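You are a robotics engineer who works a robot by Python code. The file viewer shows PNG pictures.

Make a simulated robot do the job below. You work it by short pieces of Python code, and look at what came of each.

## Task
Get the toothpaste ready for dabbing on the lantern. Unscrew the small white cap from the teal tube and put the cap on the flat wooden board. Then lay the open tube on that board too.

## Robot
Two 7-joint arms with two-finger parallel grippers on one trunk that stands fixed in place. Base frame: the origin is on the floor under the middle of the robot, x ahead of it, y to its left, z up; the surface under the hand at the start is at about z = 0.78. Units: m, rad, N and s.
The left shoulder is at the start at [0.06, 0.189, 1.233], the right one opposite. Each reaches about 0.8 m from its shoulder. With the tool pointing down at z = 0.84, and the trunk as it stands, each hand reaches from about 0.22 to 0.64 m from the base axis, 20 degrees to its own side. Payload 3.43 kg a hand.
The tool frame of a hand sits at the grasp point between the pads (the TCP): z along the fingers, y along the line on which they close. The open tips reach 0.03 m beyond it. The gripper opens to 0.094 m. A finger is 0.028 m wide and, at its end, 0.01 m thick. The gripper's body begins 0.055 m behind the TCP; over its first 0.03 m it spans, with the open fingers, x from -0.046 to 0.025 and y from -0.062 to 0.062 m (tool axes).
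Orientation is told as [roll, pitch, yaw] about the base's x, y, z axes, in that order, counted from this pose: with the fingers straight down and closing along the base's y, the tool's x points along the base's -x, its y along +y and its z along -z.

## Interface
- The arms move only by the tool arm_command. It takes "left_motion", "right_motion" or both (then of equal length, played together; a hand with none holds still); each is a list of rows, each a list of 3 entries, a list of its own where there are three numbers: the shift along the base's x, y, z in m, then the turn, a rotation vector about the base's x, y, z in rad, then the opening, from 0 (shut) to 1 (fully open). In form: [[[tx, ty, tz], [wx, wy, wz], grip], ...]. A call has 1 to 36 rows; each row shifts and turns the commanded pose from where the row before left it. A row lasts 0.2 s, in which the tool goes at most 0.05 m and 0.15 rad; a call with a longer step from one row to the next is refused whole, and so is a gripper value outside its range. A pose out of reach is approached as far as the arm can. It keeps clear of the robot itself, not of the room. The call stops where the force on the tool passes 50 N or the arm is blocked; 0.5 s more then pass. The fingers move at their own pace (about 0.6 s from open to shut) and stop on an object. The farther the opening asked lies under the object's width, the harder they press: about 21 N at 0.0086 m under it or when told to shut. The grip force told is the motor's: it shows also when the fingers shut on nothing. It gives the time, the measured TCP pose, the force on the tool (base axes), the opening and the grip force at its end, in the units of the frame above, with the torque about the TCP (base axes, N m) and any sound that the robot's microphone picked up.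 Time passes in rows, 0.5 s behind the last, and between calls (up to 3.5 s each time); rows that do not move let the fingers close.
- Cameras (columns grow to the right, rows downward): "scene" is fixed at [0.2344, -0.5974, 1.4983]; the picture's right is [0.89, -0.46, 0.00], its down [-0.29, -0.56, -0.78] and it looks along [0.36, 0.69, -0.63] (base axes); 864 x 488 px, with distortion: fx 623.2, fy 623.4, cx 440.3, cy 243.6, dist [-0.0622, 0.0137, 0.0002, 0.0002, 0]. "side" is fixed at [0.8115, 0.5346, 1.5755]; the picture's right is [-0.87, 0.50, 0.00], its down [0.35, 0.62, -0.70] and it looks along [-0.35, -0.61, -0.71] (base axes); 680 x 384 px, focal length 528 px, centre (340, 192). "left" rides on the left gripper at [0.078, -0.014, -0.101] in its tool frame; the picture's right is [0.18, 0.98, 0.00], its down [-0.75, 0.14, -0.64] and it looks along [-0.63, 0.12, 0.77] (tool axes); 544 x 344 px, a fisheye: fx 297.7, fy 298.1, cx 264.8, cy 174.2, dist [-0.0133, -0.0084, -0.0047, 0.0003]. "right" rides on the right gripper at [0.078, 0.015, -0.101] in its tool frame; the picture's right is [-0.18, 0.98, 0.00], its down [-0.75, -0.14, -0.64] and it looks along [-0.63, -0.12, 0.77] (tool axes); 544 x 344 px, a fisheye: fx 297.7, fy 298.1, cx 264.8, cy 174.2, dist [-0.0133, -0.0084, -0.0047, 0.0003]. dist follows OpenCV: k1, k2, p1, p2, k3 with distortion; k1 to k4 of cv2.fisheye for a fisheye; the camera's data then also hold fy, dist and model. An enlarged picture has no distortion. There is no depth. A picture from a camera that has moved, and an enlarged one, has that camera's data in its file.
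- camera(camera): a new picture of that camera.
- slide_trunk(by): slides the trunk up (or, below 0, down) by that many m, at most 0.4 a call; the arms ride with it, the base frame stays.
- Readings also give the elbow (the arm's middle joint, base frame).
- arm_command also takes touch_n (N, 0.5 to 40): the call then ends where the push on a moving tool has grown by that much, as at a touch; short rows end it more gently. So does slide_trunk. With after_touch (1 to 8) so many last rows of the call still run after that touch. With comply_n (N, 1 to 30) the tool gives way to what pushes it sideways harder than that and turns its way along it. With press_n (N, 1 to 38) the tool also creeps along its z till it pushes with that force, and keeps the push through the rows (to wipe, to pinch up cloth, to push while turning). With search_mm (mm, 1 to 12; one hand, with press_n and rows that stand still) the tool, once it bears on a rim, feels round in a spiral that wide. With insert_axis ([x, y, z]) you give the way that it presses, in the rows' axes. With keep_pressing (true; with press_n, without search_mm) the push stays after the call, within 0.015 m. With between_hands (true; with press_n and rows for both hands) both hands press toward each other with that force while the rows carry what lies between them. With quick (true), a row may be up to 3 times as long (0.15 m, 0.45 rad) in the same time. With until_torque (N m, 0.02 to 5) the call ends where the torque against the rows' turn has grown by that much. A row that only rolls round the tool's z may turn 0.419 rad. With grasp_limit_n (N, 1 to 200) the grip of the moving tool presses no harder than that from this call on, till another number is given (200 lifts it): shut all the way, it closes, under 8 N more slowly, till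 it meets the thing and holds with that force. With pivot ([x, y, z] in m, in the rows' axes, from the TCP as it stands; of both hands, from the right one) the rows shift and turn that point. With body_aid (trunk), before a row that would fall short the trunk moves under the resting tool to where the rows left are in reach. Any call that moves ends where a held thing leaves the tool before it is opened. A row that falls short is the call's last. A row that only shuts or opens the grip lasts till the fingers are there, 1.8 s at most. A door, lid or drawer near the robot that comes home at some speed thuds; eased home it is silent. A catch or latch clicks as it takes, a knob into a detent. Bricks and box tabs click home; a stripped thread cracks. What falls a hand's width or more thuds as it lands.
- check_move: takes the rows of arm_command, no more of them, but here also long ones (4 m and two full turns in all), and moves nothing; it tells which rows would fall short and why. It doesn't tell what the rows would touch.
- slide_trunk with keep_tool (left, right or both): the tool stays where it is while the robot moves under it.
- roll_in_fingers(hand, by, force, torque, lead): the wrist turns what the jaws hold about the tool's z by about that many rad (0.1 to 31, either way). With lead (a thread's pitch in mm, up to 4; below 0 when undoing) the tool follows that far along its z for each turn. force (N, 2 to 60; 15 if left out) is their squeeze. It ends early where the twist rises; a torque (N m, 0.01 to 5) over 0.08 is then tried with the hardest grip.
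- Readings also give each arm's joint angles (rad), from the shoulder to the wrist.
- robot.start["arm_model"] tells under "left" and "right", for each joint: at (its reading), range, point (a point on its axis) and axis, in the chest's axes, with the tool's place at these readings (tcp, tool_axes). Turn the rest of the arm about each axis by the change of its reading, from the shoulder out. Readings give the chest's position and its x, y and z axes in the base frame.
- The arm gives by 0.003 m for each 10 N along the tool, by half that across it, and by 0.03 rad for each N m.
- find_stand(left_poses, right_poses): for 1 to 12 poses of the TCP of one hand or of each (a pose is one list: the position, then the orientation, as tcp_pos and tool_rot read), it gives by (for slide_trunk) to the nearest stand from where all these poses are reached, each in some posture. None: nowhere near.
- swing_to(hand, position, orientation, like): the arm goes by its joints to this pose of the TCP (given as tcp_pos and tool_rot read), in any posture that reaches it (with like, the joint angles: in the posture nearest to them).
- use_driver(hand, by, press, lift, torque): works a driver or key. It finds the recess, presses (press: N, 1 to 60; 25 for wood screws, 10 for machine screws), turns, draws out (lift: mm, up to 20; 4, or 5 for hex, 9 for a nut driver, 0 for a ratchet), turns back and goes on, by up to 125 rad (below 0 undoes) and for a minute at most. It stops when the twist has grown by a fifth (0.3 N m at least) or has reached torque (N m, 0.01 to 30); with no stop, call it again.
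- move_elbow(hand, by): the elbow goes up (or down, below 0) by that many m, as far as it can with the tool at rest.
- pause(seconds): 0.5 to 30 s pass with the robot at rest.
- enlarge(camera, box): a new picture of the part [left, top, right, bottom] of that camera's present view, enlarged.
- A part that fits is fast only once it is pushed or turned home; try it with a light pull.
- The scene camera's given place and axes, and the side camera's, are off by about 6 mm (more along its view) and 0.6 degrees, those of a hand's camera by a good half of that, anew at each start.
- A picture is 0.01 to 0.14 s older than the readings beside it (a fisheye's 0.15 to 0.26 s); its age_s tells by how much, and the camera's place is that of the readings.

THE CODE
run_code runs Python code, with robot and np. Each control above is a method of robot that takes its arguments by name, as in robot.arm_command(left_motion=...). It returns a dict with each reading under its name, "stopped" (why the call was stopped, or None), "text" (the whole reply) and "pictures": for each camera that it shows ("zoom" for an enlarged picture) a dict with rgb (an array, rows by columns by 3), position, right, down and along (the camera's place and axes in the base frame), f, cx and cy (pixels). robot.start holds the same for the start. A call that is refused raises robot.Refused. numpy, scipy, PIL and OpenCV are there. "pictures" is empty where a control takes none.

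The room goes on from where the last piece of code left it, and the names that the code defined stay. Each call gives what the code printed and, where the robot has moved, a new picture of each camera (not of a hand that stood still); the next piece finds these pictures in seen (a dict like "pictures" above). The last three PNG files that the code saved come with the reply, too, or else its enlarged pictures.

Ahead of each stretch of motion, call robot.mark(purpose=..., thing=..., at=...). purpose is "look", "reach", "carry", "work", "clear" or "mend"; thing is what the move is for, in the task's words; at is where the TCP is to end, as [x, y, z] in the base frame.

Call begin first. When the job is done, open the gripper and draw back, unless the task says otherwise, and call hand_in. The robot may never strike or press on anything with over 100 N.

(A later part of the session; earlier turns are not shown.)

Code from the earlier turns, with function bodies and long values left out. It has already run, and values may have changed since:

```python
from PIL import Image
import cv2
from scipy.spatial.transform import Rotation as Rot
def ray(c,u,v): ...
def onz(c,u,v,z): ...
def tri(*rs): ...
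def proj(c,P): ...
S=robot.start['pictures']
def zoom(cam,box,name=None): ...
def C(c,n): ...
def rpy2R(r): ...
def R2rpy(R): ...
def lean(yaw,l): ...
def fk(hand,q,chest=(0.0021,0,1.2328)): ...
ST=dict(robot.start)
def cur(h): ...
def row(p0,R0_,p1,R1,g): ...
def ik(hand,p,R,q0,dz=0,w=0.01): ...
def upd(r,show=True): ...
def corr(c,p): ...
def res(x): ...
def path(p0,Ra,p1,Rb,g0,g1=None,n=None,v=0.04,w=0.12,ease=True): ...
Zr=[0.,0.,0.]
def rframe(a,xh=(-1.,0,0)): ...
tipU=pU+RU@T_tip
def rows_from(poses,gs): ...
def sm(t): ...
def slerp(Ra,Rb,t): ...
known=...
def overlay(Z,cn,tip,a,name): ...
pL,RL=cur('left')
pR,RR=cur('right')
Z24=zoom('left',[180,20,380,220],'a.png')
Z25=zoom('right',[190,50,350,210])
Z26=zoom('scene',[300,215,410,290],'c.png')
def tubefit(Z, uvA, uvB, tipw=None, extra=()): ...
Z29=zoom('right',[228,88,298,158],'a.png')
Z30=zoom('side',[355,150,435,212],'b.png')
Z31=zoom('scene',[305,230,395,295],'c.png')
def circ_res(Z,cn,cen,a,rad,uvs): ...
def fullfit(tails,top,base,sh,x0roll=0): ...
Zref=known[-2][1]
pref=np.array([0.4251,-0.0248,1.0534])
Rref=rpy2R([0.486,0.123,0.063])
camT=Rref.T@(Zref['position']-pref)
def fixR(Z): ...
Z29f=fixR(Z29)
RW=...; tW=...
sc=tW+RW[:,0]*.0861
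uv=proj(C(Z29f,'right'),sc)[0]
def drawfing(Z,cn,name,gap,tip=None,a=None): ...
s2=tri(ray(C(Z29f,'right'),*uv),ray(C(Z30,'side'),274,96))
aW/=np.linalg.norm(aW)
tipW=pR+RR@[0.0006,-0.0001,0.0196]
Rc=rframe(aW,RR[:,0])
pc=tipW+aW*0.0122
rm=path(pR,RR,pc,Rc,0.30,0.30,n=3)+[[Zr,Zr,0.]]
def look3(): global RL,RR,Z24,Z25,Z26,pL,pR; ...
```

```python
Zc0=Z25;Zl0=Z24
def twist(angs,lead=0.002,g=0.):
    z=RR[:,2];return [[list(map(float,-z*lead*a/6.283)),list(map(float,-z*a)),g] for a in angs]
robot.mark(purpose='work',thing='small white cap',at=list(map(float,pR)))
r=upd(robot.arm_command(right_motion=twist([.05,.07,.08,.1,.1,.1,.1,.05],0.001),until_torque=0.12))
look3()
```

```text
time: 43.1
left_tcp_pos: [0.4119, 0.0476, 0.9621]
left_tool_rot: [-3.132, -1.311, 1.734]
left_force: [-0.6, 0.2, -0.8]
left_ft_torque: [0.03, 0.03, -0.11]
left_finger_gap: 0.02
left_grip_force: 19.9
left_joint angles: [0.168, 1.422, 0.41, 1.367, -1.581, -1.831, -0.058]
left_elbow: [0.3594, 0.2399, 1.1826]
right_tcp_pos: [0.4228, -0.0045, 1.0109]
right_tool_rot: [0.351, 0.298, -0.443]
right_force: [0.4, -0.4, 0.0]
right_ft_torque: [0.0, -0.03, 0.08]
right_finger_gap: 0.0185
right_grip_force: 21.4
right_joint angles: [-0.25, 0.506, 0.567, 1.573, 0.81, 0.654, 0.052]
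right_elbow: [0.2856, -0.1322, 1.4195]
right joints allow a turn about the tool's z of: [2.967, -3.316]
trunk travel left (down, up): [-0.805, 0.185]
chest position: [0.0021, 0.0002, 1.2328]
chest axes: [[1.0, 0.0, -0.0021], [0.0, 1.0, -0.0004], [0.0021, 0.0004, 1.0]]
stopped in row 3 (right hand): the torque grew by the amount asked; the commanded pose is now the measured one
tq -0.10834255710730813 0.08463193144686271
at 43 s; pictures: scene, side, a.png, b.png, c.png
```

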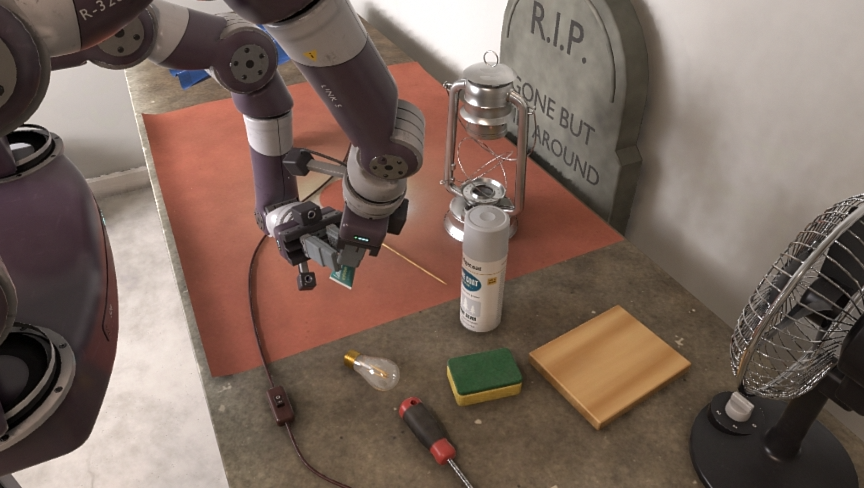

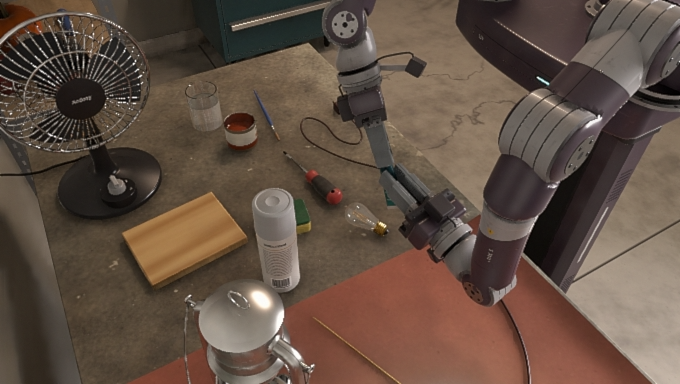

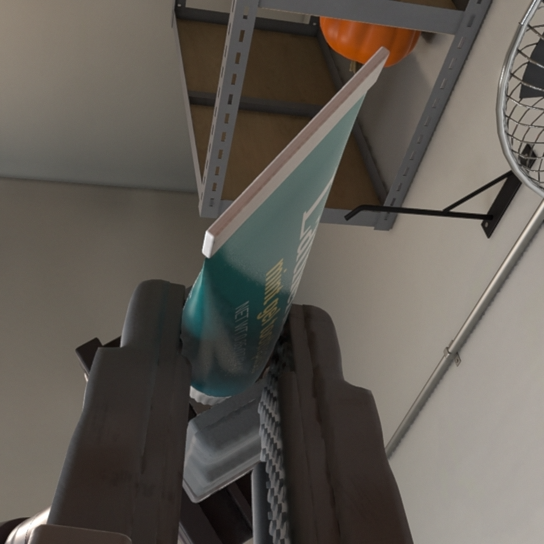

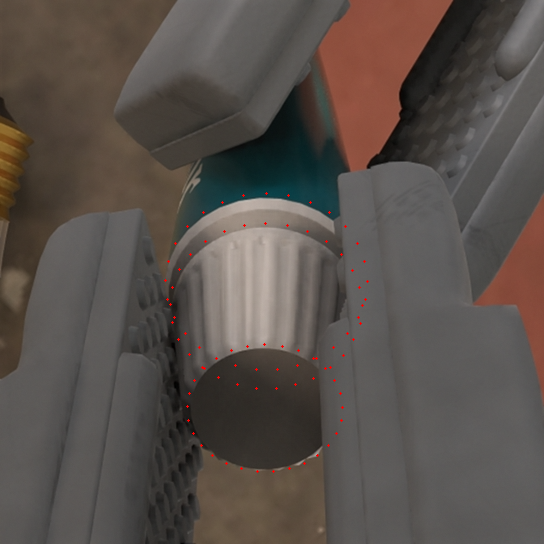

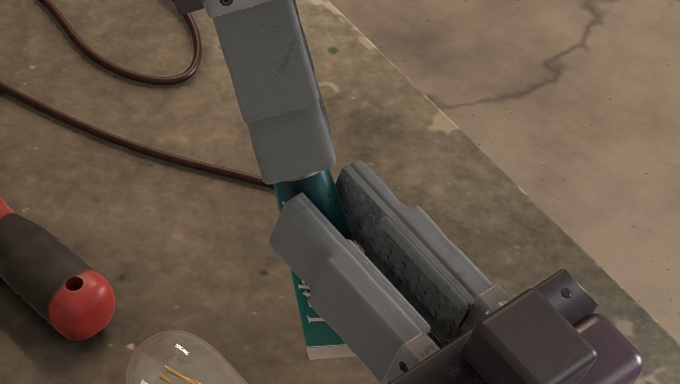

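```python
Zc1=Z25
robot.mark(purpose='work',thing='small white cap',at=list(map(float,pR)))
r=upd(robot.arm_command(right_motion=twist([.06,.1,.1,.1,.1,.06],0.001),until_torque=0.5))
look3()
```

```text
time: 44.6
left_tcp_pos: [0.4114, 0.0476, 0.9622]
left_tool_rot: [3.13, -1.312, 1.766]
left_force: [0.6, -0.2, 1.1]
left_ft_torque: [0.07, -0.11, 0.18]
left_finger_gap: 0.02
left_grip_force: 19.3
left_joint angles: [0.168, 1.419, 0.414, 1.372, -1.574, -1.831, -0.072]
left_elbow: [0.3594, 0.2399, 1.1826]
right_tcp_pos: [0.4215, -0.0038, 1.0109]
right_tool_rot: [0.45, 0.097, 0.039]
right_force: [0.1, 0.1, -0.6]
right_ft_torque: [-0.08, 0.07, -0.15]
right_finger_gap: 0.0179
right_grip_force: 21.2
right_joint angles: [-0.246, 0.469, 0.641, 1.517, 0.796, 0.672, -0.443]
right_elbow: [0.281, -0.1351, 1.4153]
right joints allow a turn about the tool's z of: [3.491, -2.793]
trunk travel left (down, up): [-0.805, 0.185]
chest position: [0.0019, 0.0003, 1.2328]
chest axes: [[1.0, 0.0, -0.0019], [0.0, 1.0, -0.0006], [0.0019, 0.0006, 1.0]]
tq 0.21611006239448116 -0.17312839798446794
at 45 s; pictures: scene, right, side, a.png, b.png, c.png
```

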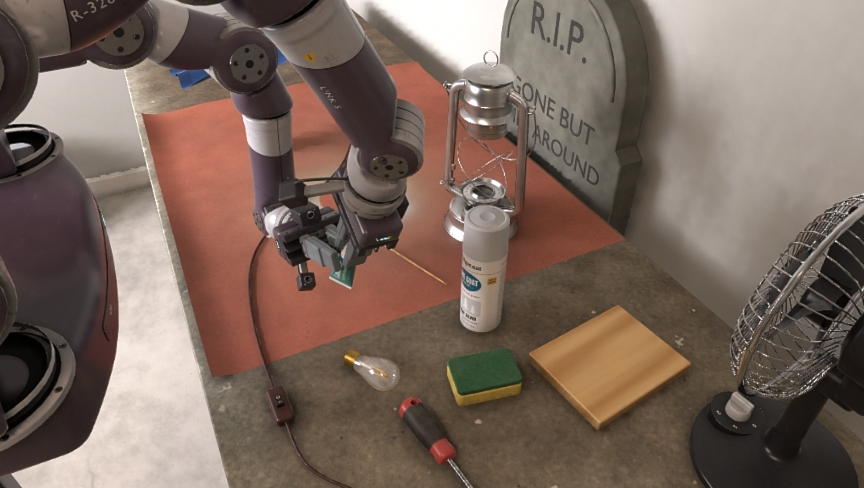

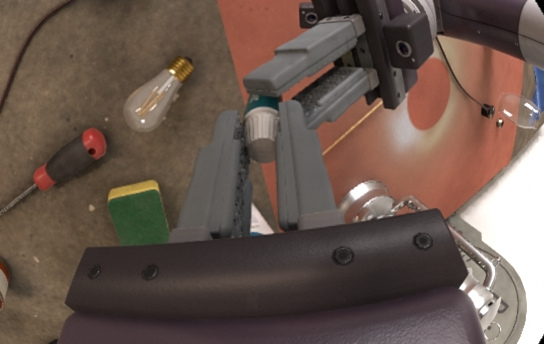

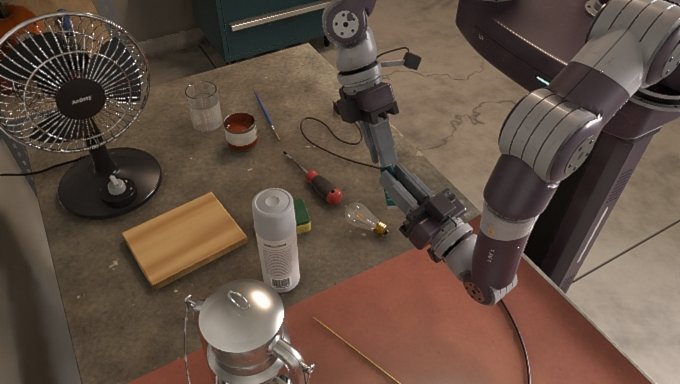

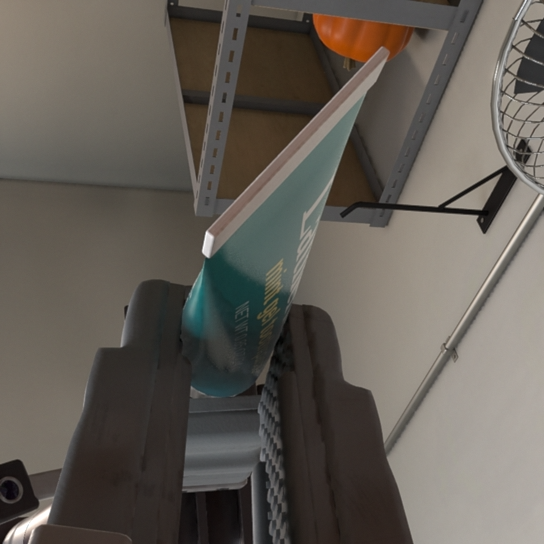

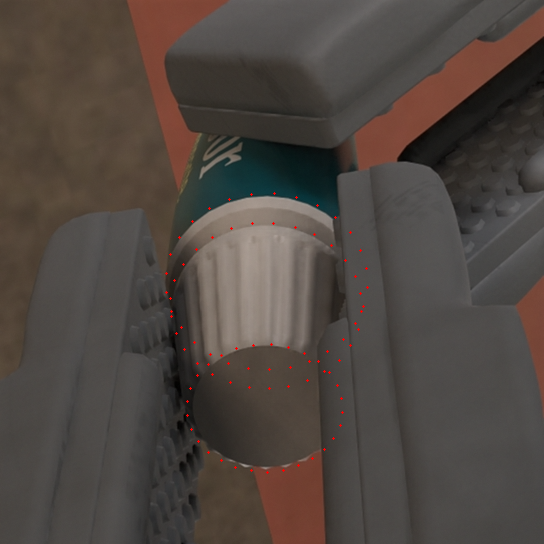

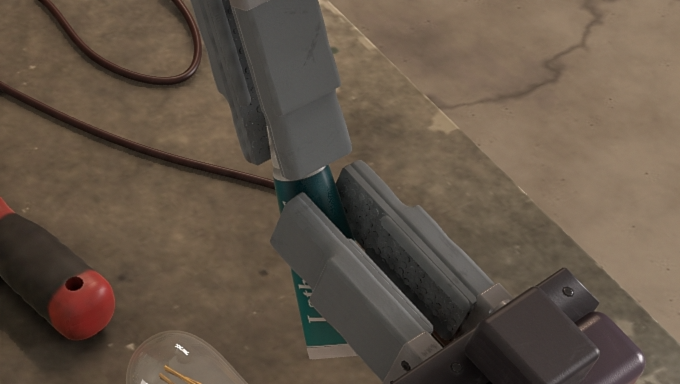

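```python
def unwrap(Z,tipT,rr=(0.0074,0.0100)):
    # Z is a fixR picture: build the tool frame from it
    Bc=np.c_[Z['right'],Z['down'],Z['along']];Bt=Rref.T@np.c_[Zref['right'],Zref['down'],Zref['along']]
    R=Bc@np.linalg.inv(Bt);p=Z['position']-R@camT
    th=np.radians(np.linspace(-75,75,900));d=np.linspace(-.002,.026,220)
    TH,D=np.meshgrid(th,d);rad=rr[0]+(rr[1]-rr[0])*D/.0185
    P=np.stack([tipT[0]+rad*np.cos(TH),tipT[1]+rad*np.sin(TH),tipT[2]+D],-1).reshape(-1,3)@R.T+p
    uv=proj(C(Z,'right'),P).reshape(220,900,2).astype(np.float32)
    g=cv2.remap(cv2.cvtColor(Z['rgb'],cv2.COLOR_RGB2GRAY),uv[...,0],uv[...,1],cv2.INTER_CUBIC).astype(float)
    return np.clip(128+500*(g/cv2.GaussianBlur(g,(0,0),25)-1),0,255).astype(np.uint8)
Image.fromarray(np.vstack([unwrap(Zc0,(0,0,.012)),unwrap(Zc1,(-.0003,0,.012)),unwrap(Z25,(0,0,.012))])).save('a.png')
Zc2=Z25
Zh=fixR(zoom('right',[235,100,290,170],'b.png'))
```

```text
at 45 s; pictures: a.png, b.png
```

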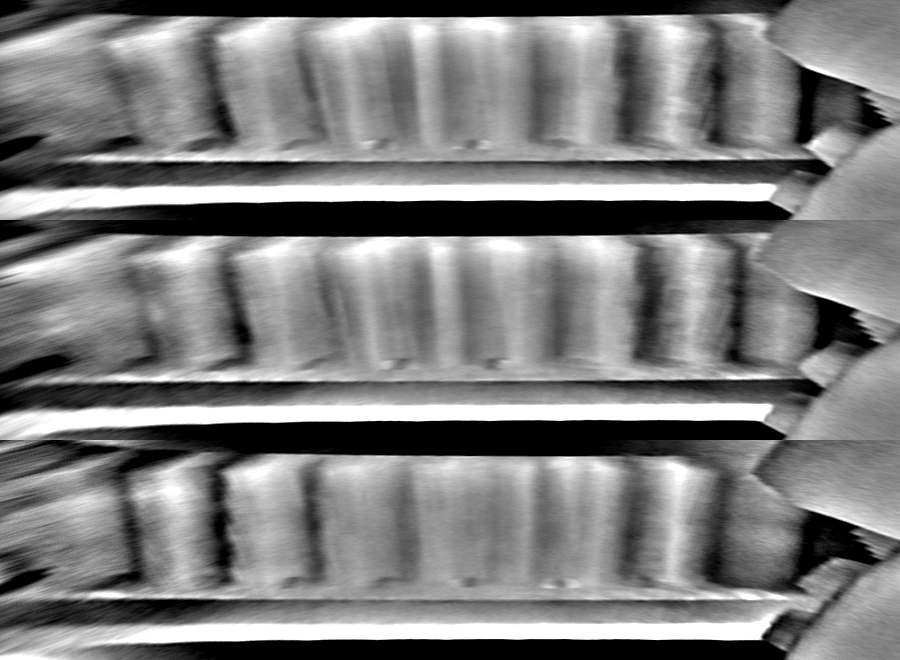

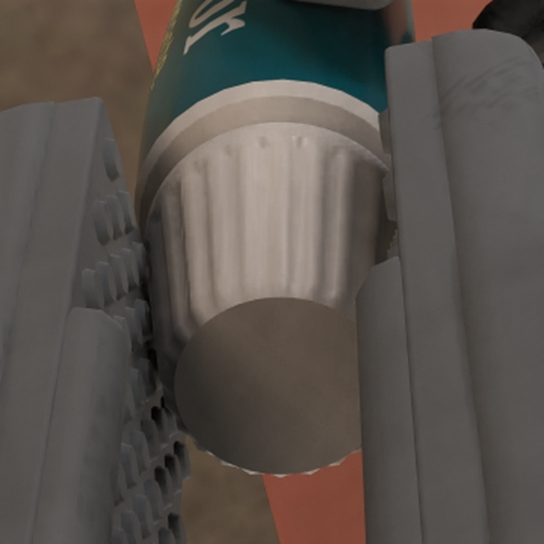

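```python
r=upd(robot.pause(seconds=0.5),False)
print('tq',np.array(ST['left_ft_torque'])@aW,np.array(ST['right_ft_torque'])@aW,ST['right_finger_gap'],ST['right_mean force'],ST['left_mean force'])
pL,RL=cur('left');pR,RR=cur('right')
Z30=zoom('side',[358,140,416,186],'a.png')
drawfing(Z30,'side','b.png',.0179)
Zt=dict(Z30);Zt['rgb']=np.array(Image.open('b.png'));overlay(Zt,'side',pR+RR@[0,0,.012],-RR[:,2],'b.png')
Z31=zoom('scene',[315,225,395,285],'c.png')
```

```text
tq 0.15345677912009512 -0.14743568017285455 0.0179 [0.54, -0.34, 0.01] [-0.14, 0.53, 0.24]
at 45 s; pictures: scene, side, a.png, b.png, c.png
```

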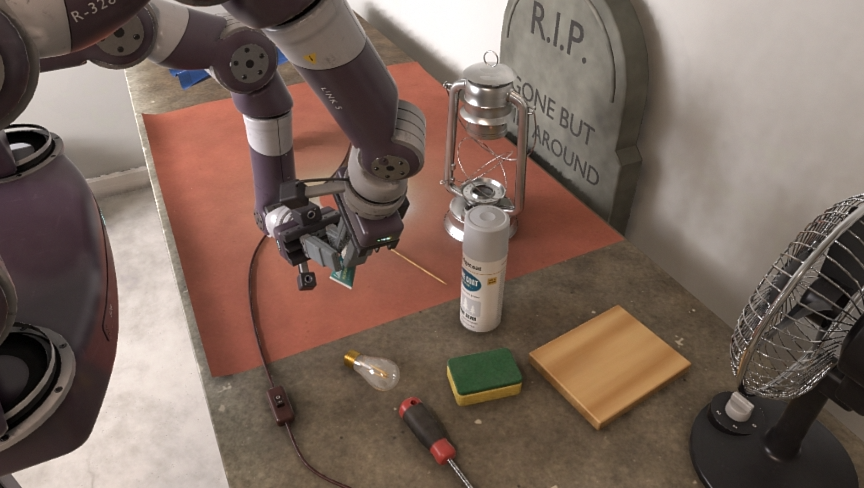

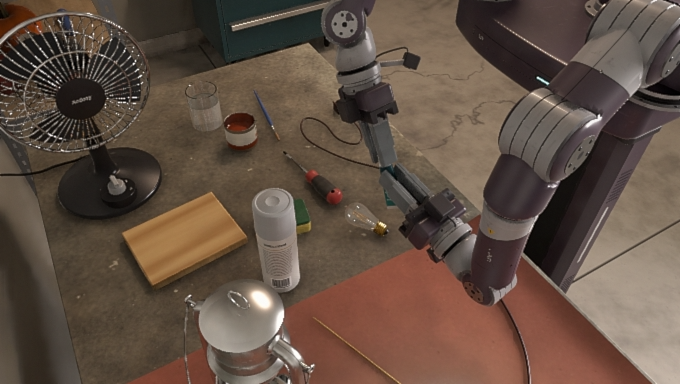

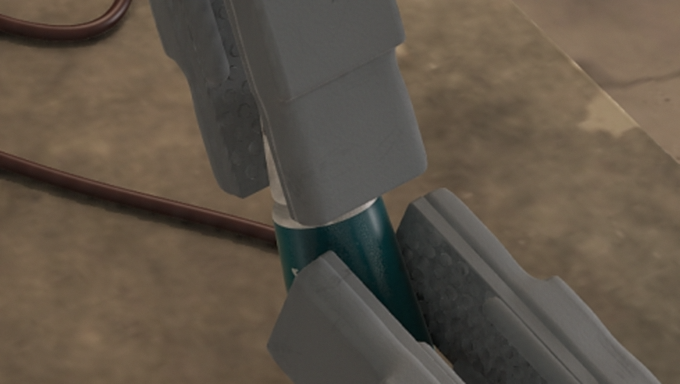

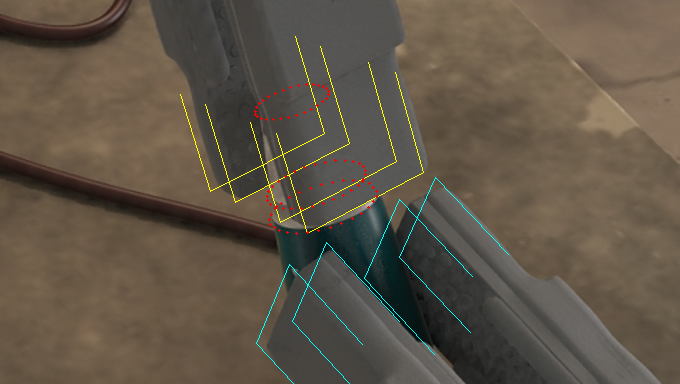

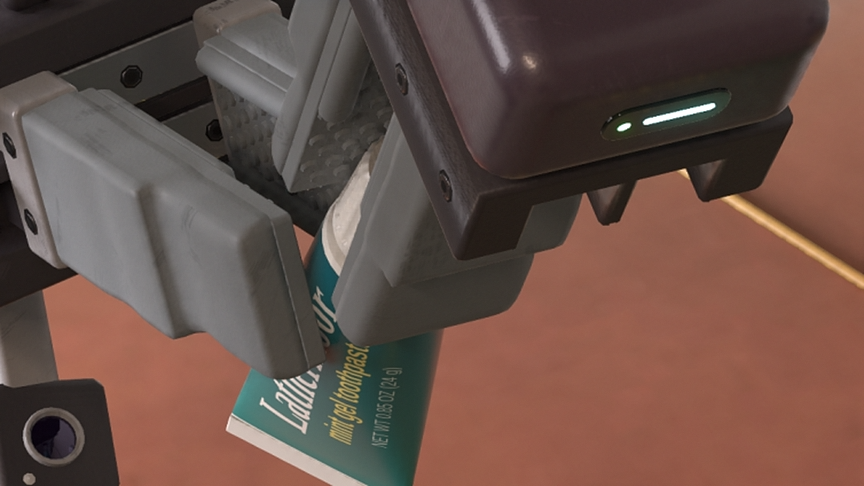

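```python
d=RR[:,2]*0.0022
robot.mark(purpose='mend',thing='small white cap',at=list(map(float,pR+d)))
r=upd(robot.arm_command(right_motion=[[Zr,Zr,0.26],[list(map(float,d)),Zr,0.26],[Zr,Zr,0.26],[Zr,Zr,0.]]))
look3()
```

```text
time: 46.4
left_tcp_pos: [0.4117, 0.0474, 0.9623]
left_tool_rot: [3.133, -1.311, 1.754]
left_force: [0.2, 0.5, -0.7]
left_mean force: [-0.05, -0.16, -0.55]
left_ft_torque: [-0.01, -0.05, -0.01]
left_finger_gap: 0.02
left_grip_force: 19.9
left_joint angles: [0.168, 1.421, 0.41, 1.367, -1.581, -1.831, -0.065]
left_elbow: [0.3592, 0.2398, 1.1829]
right_tcp_pos: [0.4212, -0.0032, 1.0089]
right_tool_rot: [0.448, 0.092, 0.039]
right_force: [0.4, -0.4, -0.7]
right_mean force: [0.0, -0.18, -0.1]
right_ft_torque: [0.02, 0.01, 0.0]
right_finger_gap: 0.0179
right_grip_force: 20.7
right_joint angles: [-0.251, 0.468, 0.646, 1.52, 0.799, 0.658, -0.445]
right_elbow: [0.2794, -0.1331, 1.4163]
right joints allow a turn about the tool's z of: [3.491, -2.793]
trunk travel left (down, up): [-0.805, 0.185]
chest position: [0.002, 0.0002, 1.2328]
chest axes: [[1.0, 0.0, -0.002], [0.0, 1.0, -0.0005], [0.002, 0.0005, 1.0]]
tq 0.011373498426183725 -0.002144560729635904
at 46 s; pictures: scene, side, a.png, b.png, c.png
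```

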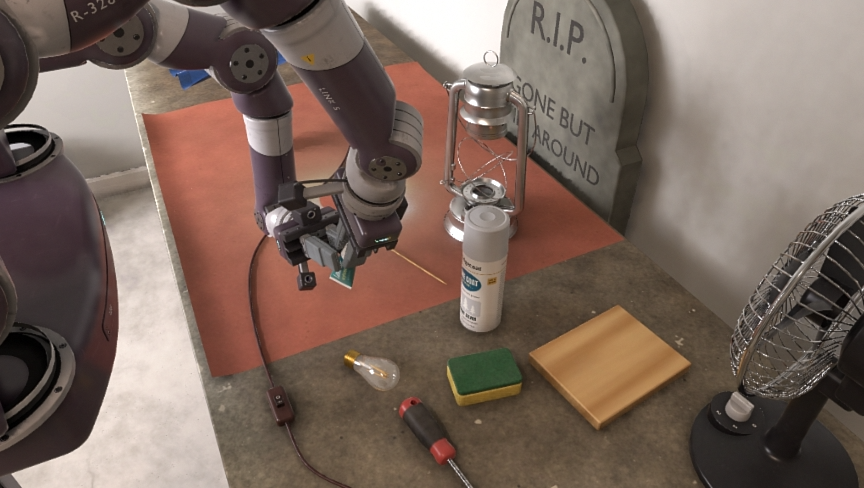

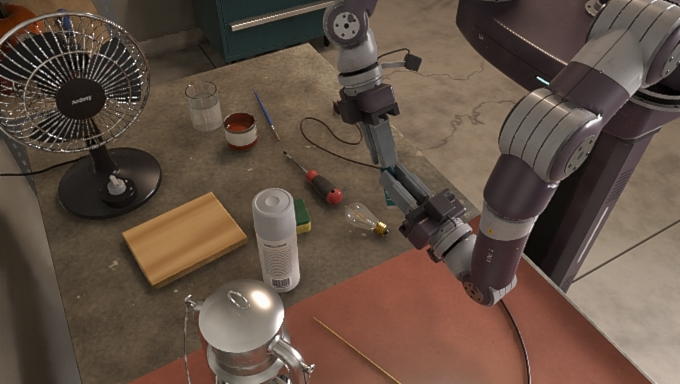

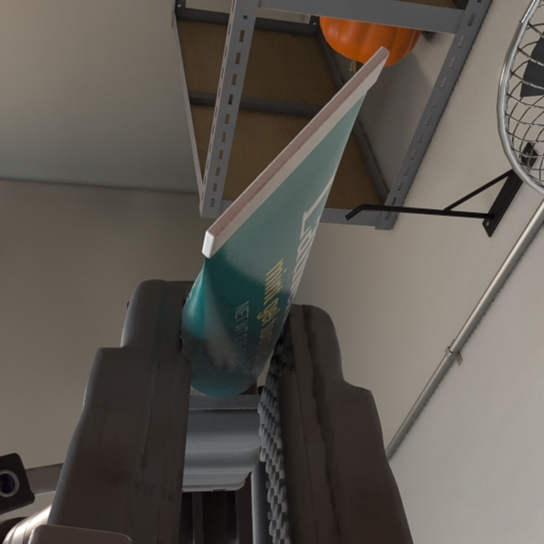

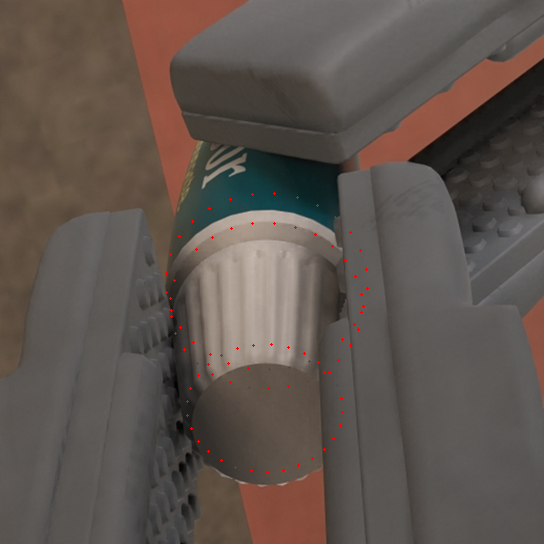

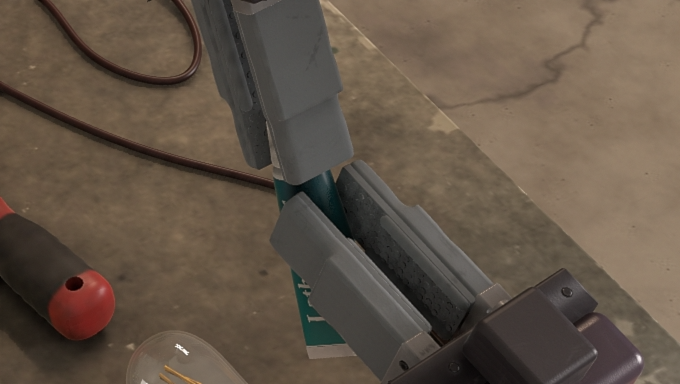

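```python
Zc3=Z25;RRb=RR.copy()
robot.mark(purpose='work',thing='small white cap',at=list(map(float,pR)))
r=upd(robot.arm_command(right_motion=twist([.41],0.0)))
look3()
print(np.degrees(Rot.from_matrix(RRb.T@RR).as_rotvec()))
Image.fromarray(np.vstack([unwrap(Zc3,(0,0,.0095)),unwrap(Z25,(0,0,.0095))])).save('d.png')
```

```text
time: 47.1
left_tcp_pos: [0.4108, 0.0483, 0.9619]
left_tool_rot: [3.127, -1.309, 1.769]
left_force: [-0.3, 1.9, -0.4]
left_ft_torque: [-0.05, -0.02, 0.13]
left_finger_gap: 0.02
left_grip_force: 20.1
left_joint angles: [0.169, 1.421, 0.414, 1.37, -1.578, -1.831, -0.072]
left_elbow: [0.3574, 0.2413, 1.1797]
right_tcp_pos: [0.4214, -0.0031, 1.0089]
right_tool_rot: [0.447, -0.085, 0.408]
right_force: [0.3, -0.9, 0.2]
right_ft_torque: [0.01, 0.04, -0.08]
right_finger_gap: 0.0176
right_grip_force: 20.8
right_joint angles: [-0.255, 0.44, 0.703, 1.473, 0.78, 0.67, -0.829]
right_elbow: [0.2822, -0.1334, 1.4125]
right joints allow a turn about the tool's z of: [3.84, -2.269]
trunk travel left (down, up): [-0.805, 0.185]
chest position: [0.0018, 0.0002, 1.2328]
chest axes: [[1.0, 0.0, -0.0018], [0.0, 1.0, -0.0005], [0.0018, 0.0005, 1.0]]
tq 0.11986652098509767 -0.08784577175960102
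[  0.1306   0.1216 -23.4232]
at 47 s; pictures: scene, right, side, b.png, c.png, d.png
```

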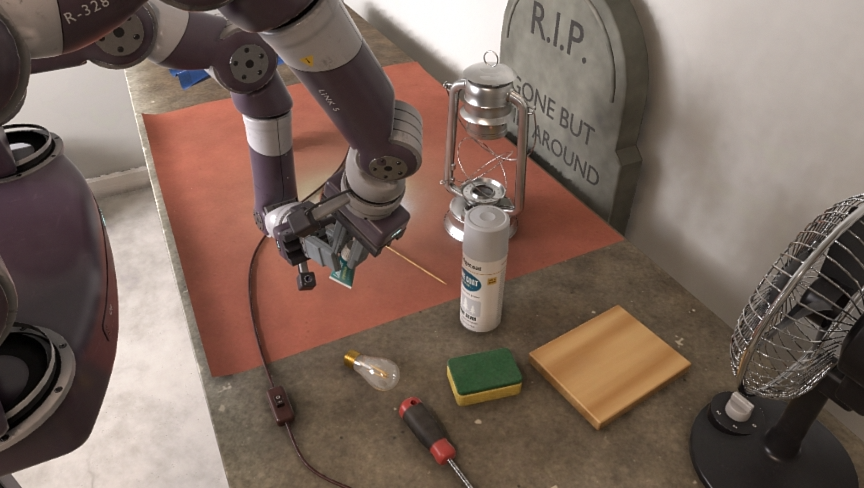

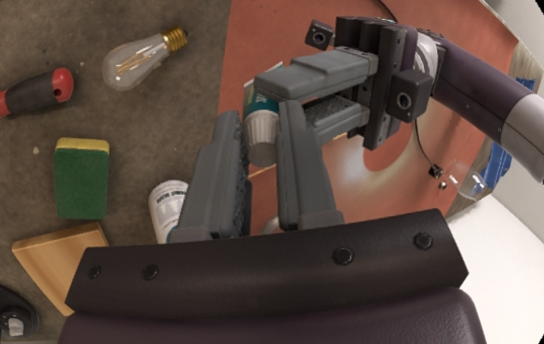

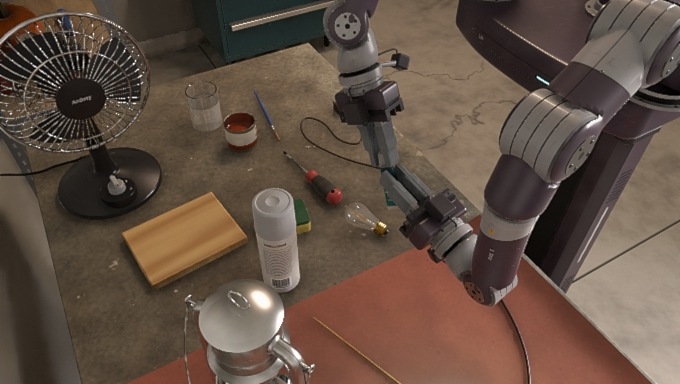

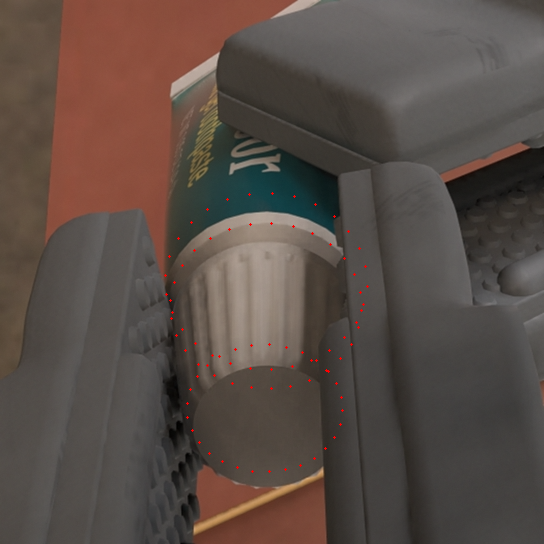

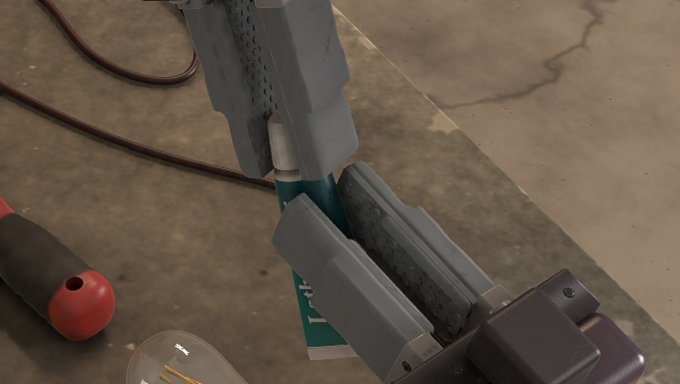

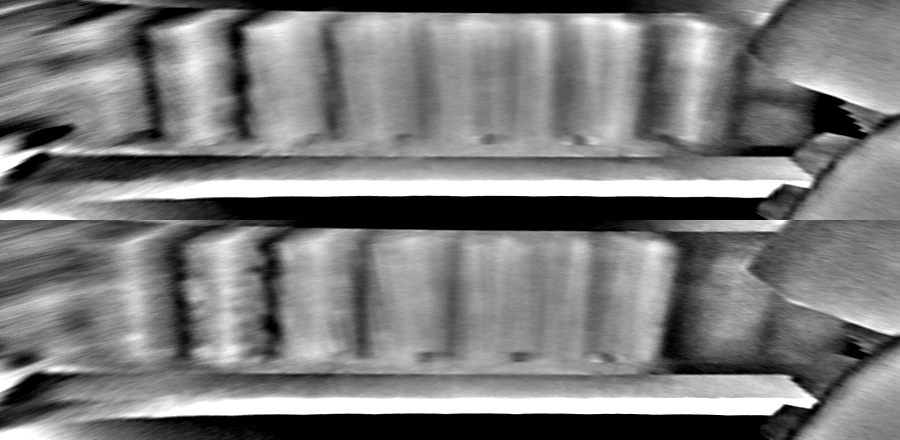

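```python
Zc4=Z25
def toolframe(Z):
    Bc=np.c_[Z['right'],Z['down'],Z['along']];Bt=Rref.T@np.c_[Zref['right'],Zref['down'],Zref['along']]
    R=Bc@np.linalg.inv(Bt);return Z['position']-R@camT,R
def topview(Z,z0,N=360,h=.012):
    p,R=toolframe(Z);g=np.linspace(-h,h,N);Y,X=np.meshgrid(g,-g)
    P=np.stack([X,Y,np.full_like(X,z0)],-1).reshape(-1,3)@R.T+p
    uv=proj(C(Z,'right'),P).reshape(N,N,2).astype(np.float32)
    im=cv2.remap(Z['rgb'],uv[...,0],uv[...,1],cv2.INTER_CUBIC).astype(float)
    return np.clip(im*1.4+2*(cv2.GaussianBlur(im,(0,0),1.2)-cv2.GaussianBlur(im,(0,0),8)),0,255).astype(np.uint8)
ims=[topview(Z,z) for Z,z in((Zc0,.012),(Zc1,.012),(Zc2,.012),(Zc3,.0095),(Zc4,.0095))]
Image.fromarray(np.vstack([np.hstack(ims[:3]),np.hstack(ims[3:]+[ims[0]*0])])).save('a.png')
```

```text
at 47 s; pictures: a.png
```

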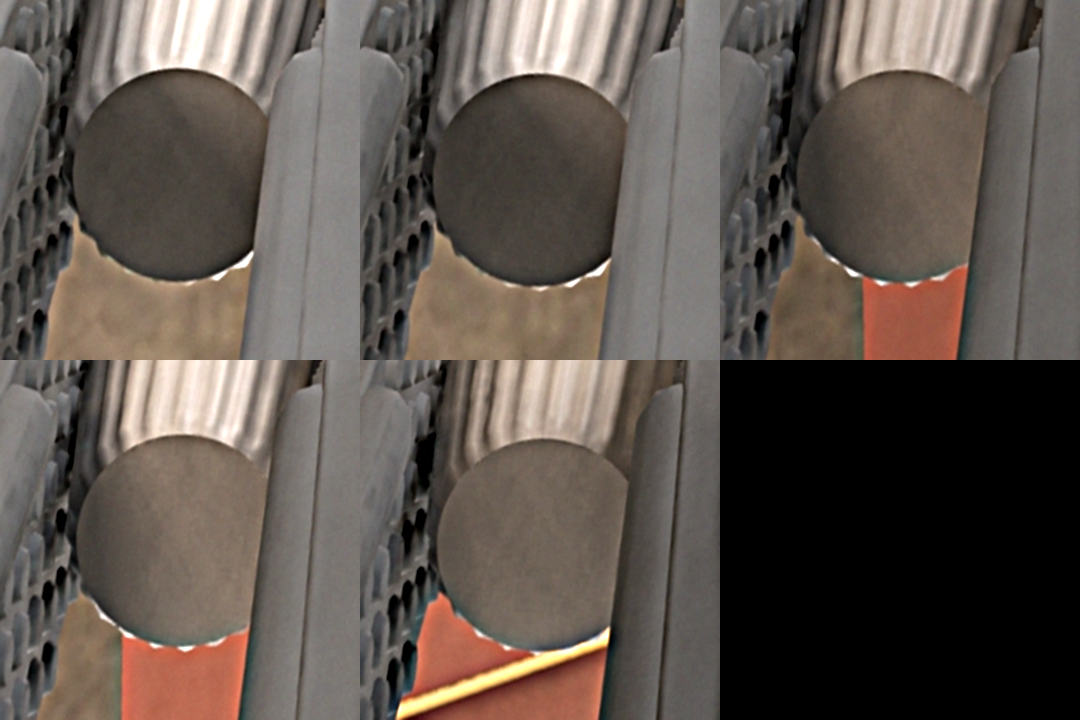

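```python
Zs0=known[-1][1]
u,v=proj(C(S['side'],'side'),tipU)[0]
Zs1=zoom('side',[int(u-70),int(v-35),int(u+70),int(v+45)])
print(Zs0['f'],Zs0['cx'],Zs0['cy'],Zs1['f'],Zs1['cx'],Zs1['cy'])
def crop(Z,b,k=6): return cv2.resize(Z['rgb'][b[1]:b[3],b[0]:b[2]],None,fx=k,fy=k,interpolation=cv2.INTER_CUBIC)
dx=int(round(Zs1['cx']-Zs0['cx']));dy=int(round(Zs1['cy']-Zs0['cy']))
Image.fromarray(np.hstack([crop(Zs0,(305,150,400,260)),crop(Zs1,(305+dx,150+dy,400+dx,260+dy))])).save('a.png')
Image.fromarray(np.vstack([unwrap(Zref,(-.0034,-.0004,.0598)),unwrap(Z29f,(0.0004,-.0002,.0198)),unwrap(Zc0,(0,0,.012)),unwrap(Zc4,(0,0,.0095))])).save('b.png')
```

```text
2532.1 138.4 355.2 2532.1 138.4 355.2
at 47 s; pictures: a.png, b.png
```

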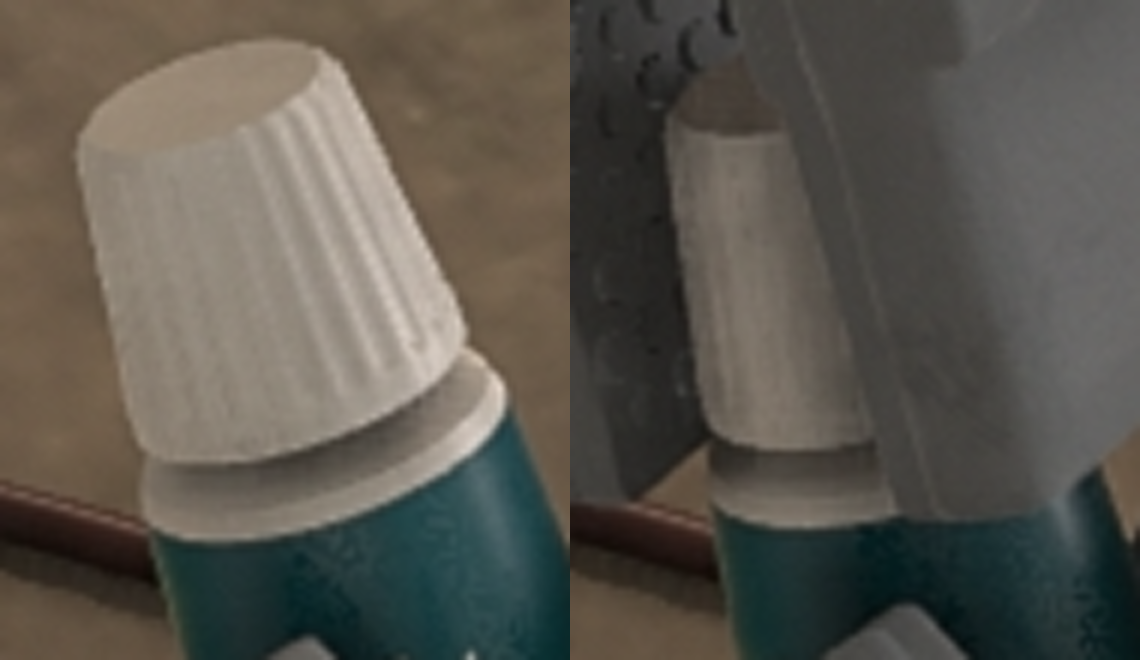

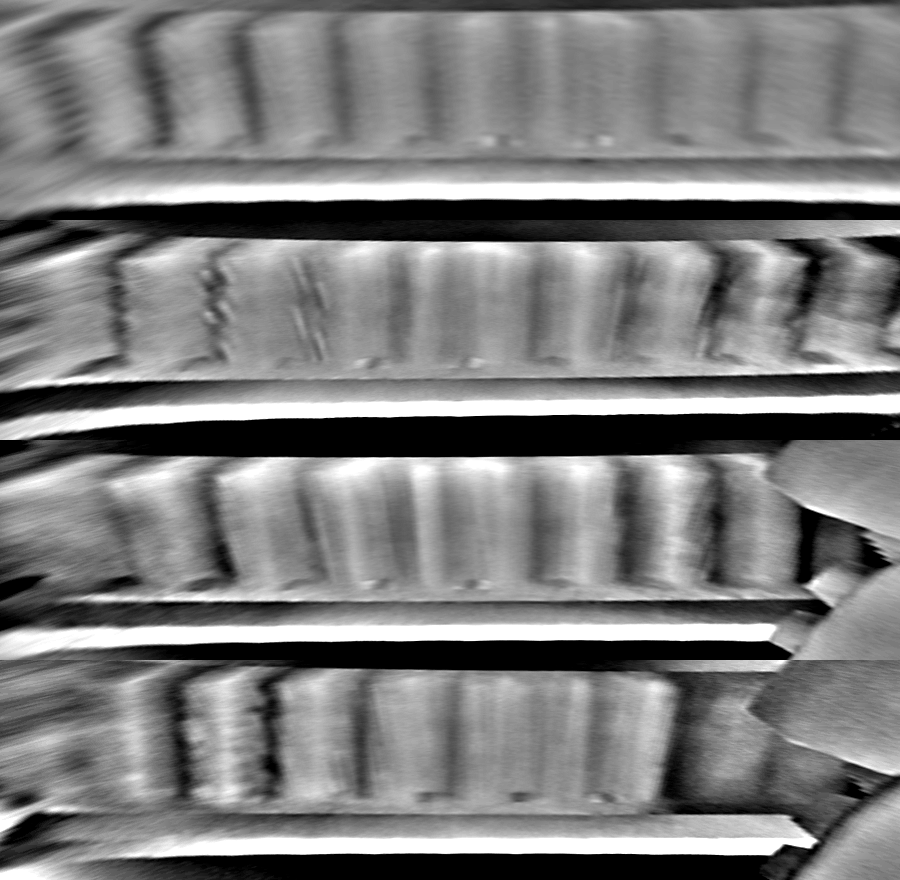

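```python
robot.mark(purpose='work',thing='small white cap',at=list(map(float,pR)))
RRb=RR.copy()
def tq(): return (np.array(ST['left_ft_torque'])@aW,-np.array(ST['right_ft_torque'])@aW)
for i in range(6):
    r=upd(robot.arm_command(right_motion=twist([.02,.02,.01],0.0)),False)
    _,Rn=cur('right')
    print(np.degrees(Rot.from_matrix(RRb.T@Rn).as_rotvec()[2]).round(1),np.round(tq(),3),ST['right_finger_gap'],ST['left_finger_gap'],ST['right_force'],ST['left_force'],r['stopped'])
look3()
```

```text
-2.3 [0.173 0.125] 0.0176 0.02 [0.4, -1.1, -0.4] [0.4, 2.0, 0.0] None
-5.8 [0.186 0.197] 0.0176 0.02 [-0.5, 0.8, 0.5] [-0.8, -0.1, 2.4] None
-8.1 [0.198 0.258] 0.0177 0.02 [0.8, -0.1, 0.5] [0.0, -0.1, 0.3] None
-11.2 [0.149 0.186] 0.0179 0.02 [1.3, 0.4, 0.2] [-1.4, -0.5, 0.7] None
-14.3 [0.168 0.176] 0.018 0.02 [1.2, -0.5, -0.2] [-0.6, 0.1, 0.0] None
-16.8 [0.186 0.181] 0.018 0.02 [-1.6, 1.2, -0.3] [-0.2, -0.8, 0.5] None
tq 0.18612822312359598 -0.1812940576613444
at 52 s; pictures: scene, right, side, a.png, b.png, c.png
```

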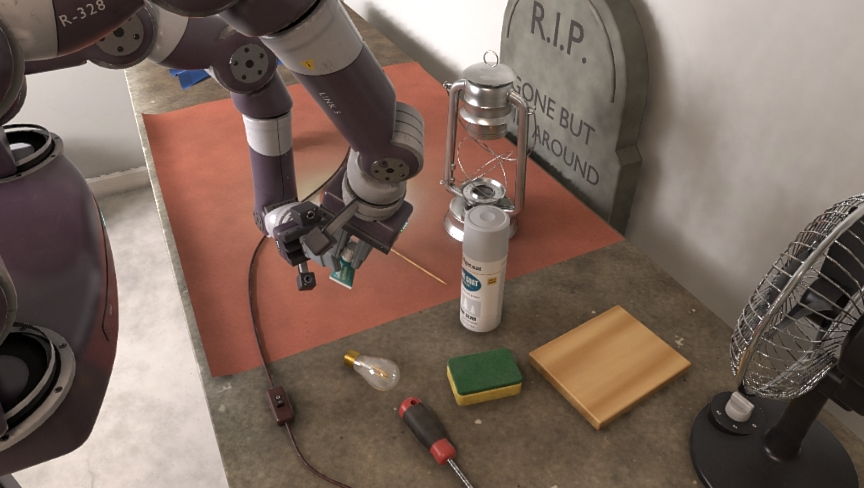

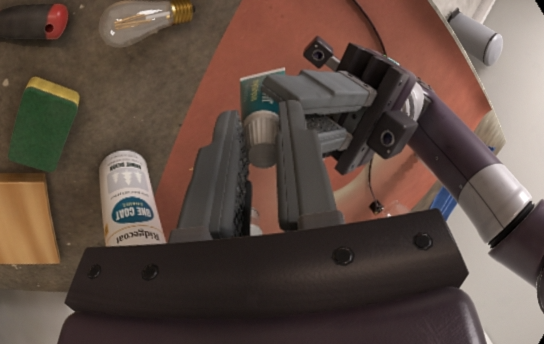

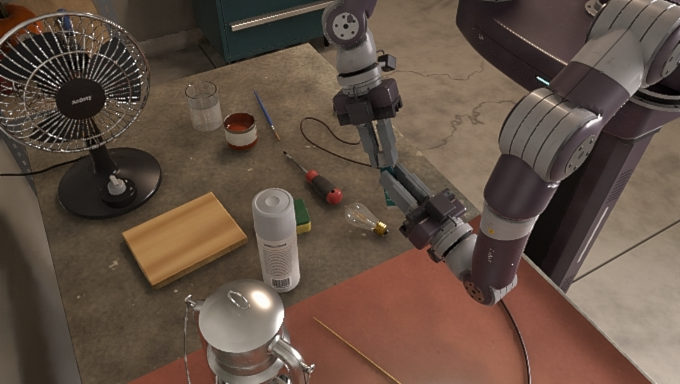

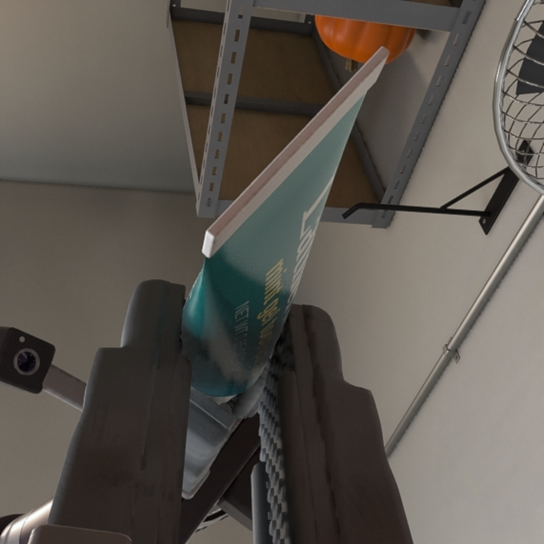

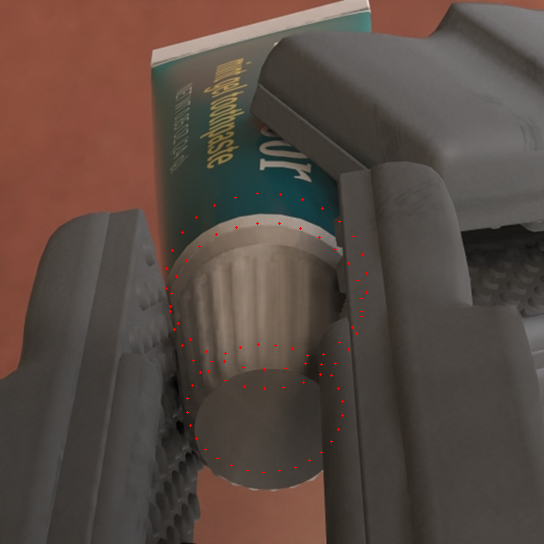

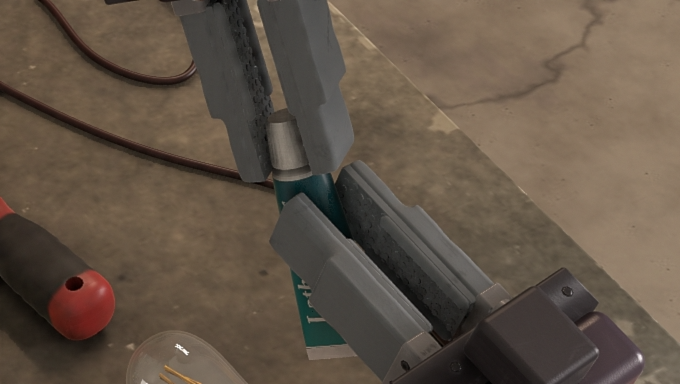

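```python
Zh0=fixR(zoom('right',[230,105,295,175]))
robot.mark(purpose='work',thing='small white cap',at=list(map(float,pR)))
RRb=RR.copy()
r=upd(robot.arm_command(right_motion=twist([.04,.05,.035,.018],0.0)),False)
pL,RL=cur('left');pR,RR=cur('right')
print(np.degrees(Rot.from_matrix(RRb.T@RR).as_rotvec()[2]).round(1),np.round(tq(),3),ST['right_finger_gap'],ST['left_finger_gap'],ST['right_force'],ST['left_force'],r['stopped'])
Zh1=fixR(zoom('right',[230,105,295,175]))
Image.fromarray(np.hstack([topview(Z,.009,500) for Z in(Zh0,Zh1)])).save('a.png')
Image.fromarray(np.vstack([unwrap(Z,(0,0,.009)) for Z in(Zc4,Zh0,Zh1)])).save('b.png')
```

```text
-8.4 [0.078 0.079] 0.0181 0.02 [-0.2, 1.6, 0.9] [1.0, -0.8, 0.3] None
at 53 s; pictures: scene, right, side, a.png, b.png
```

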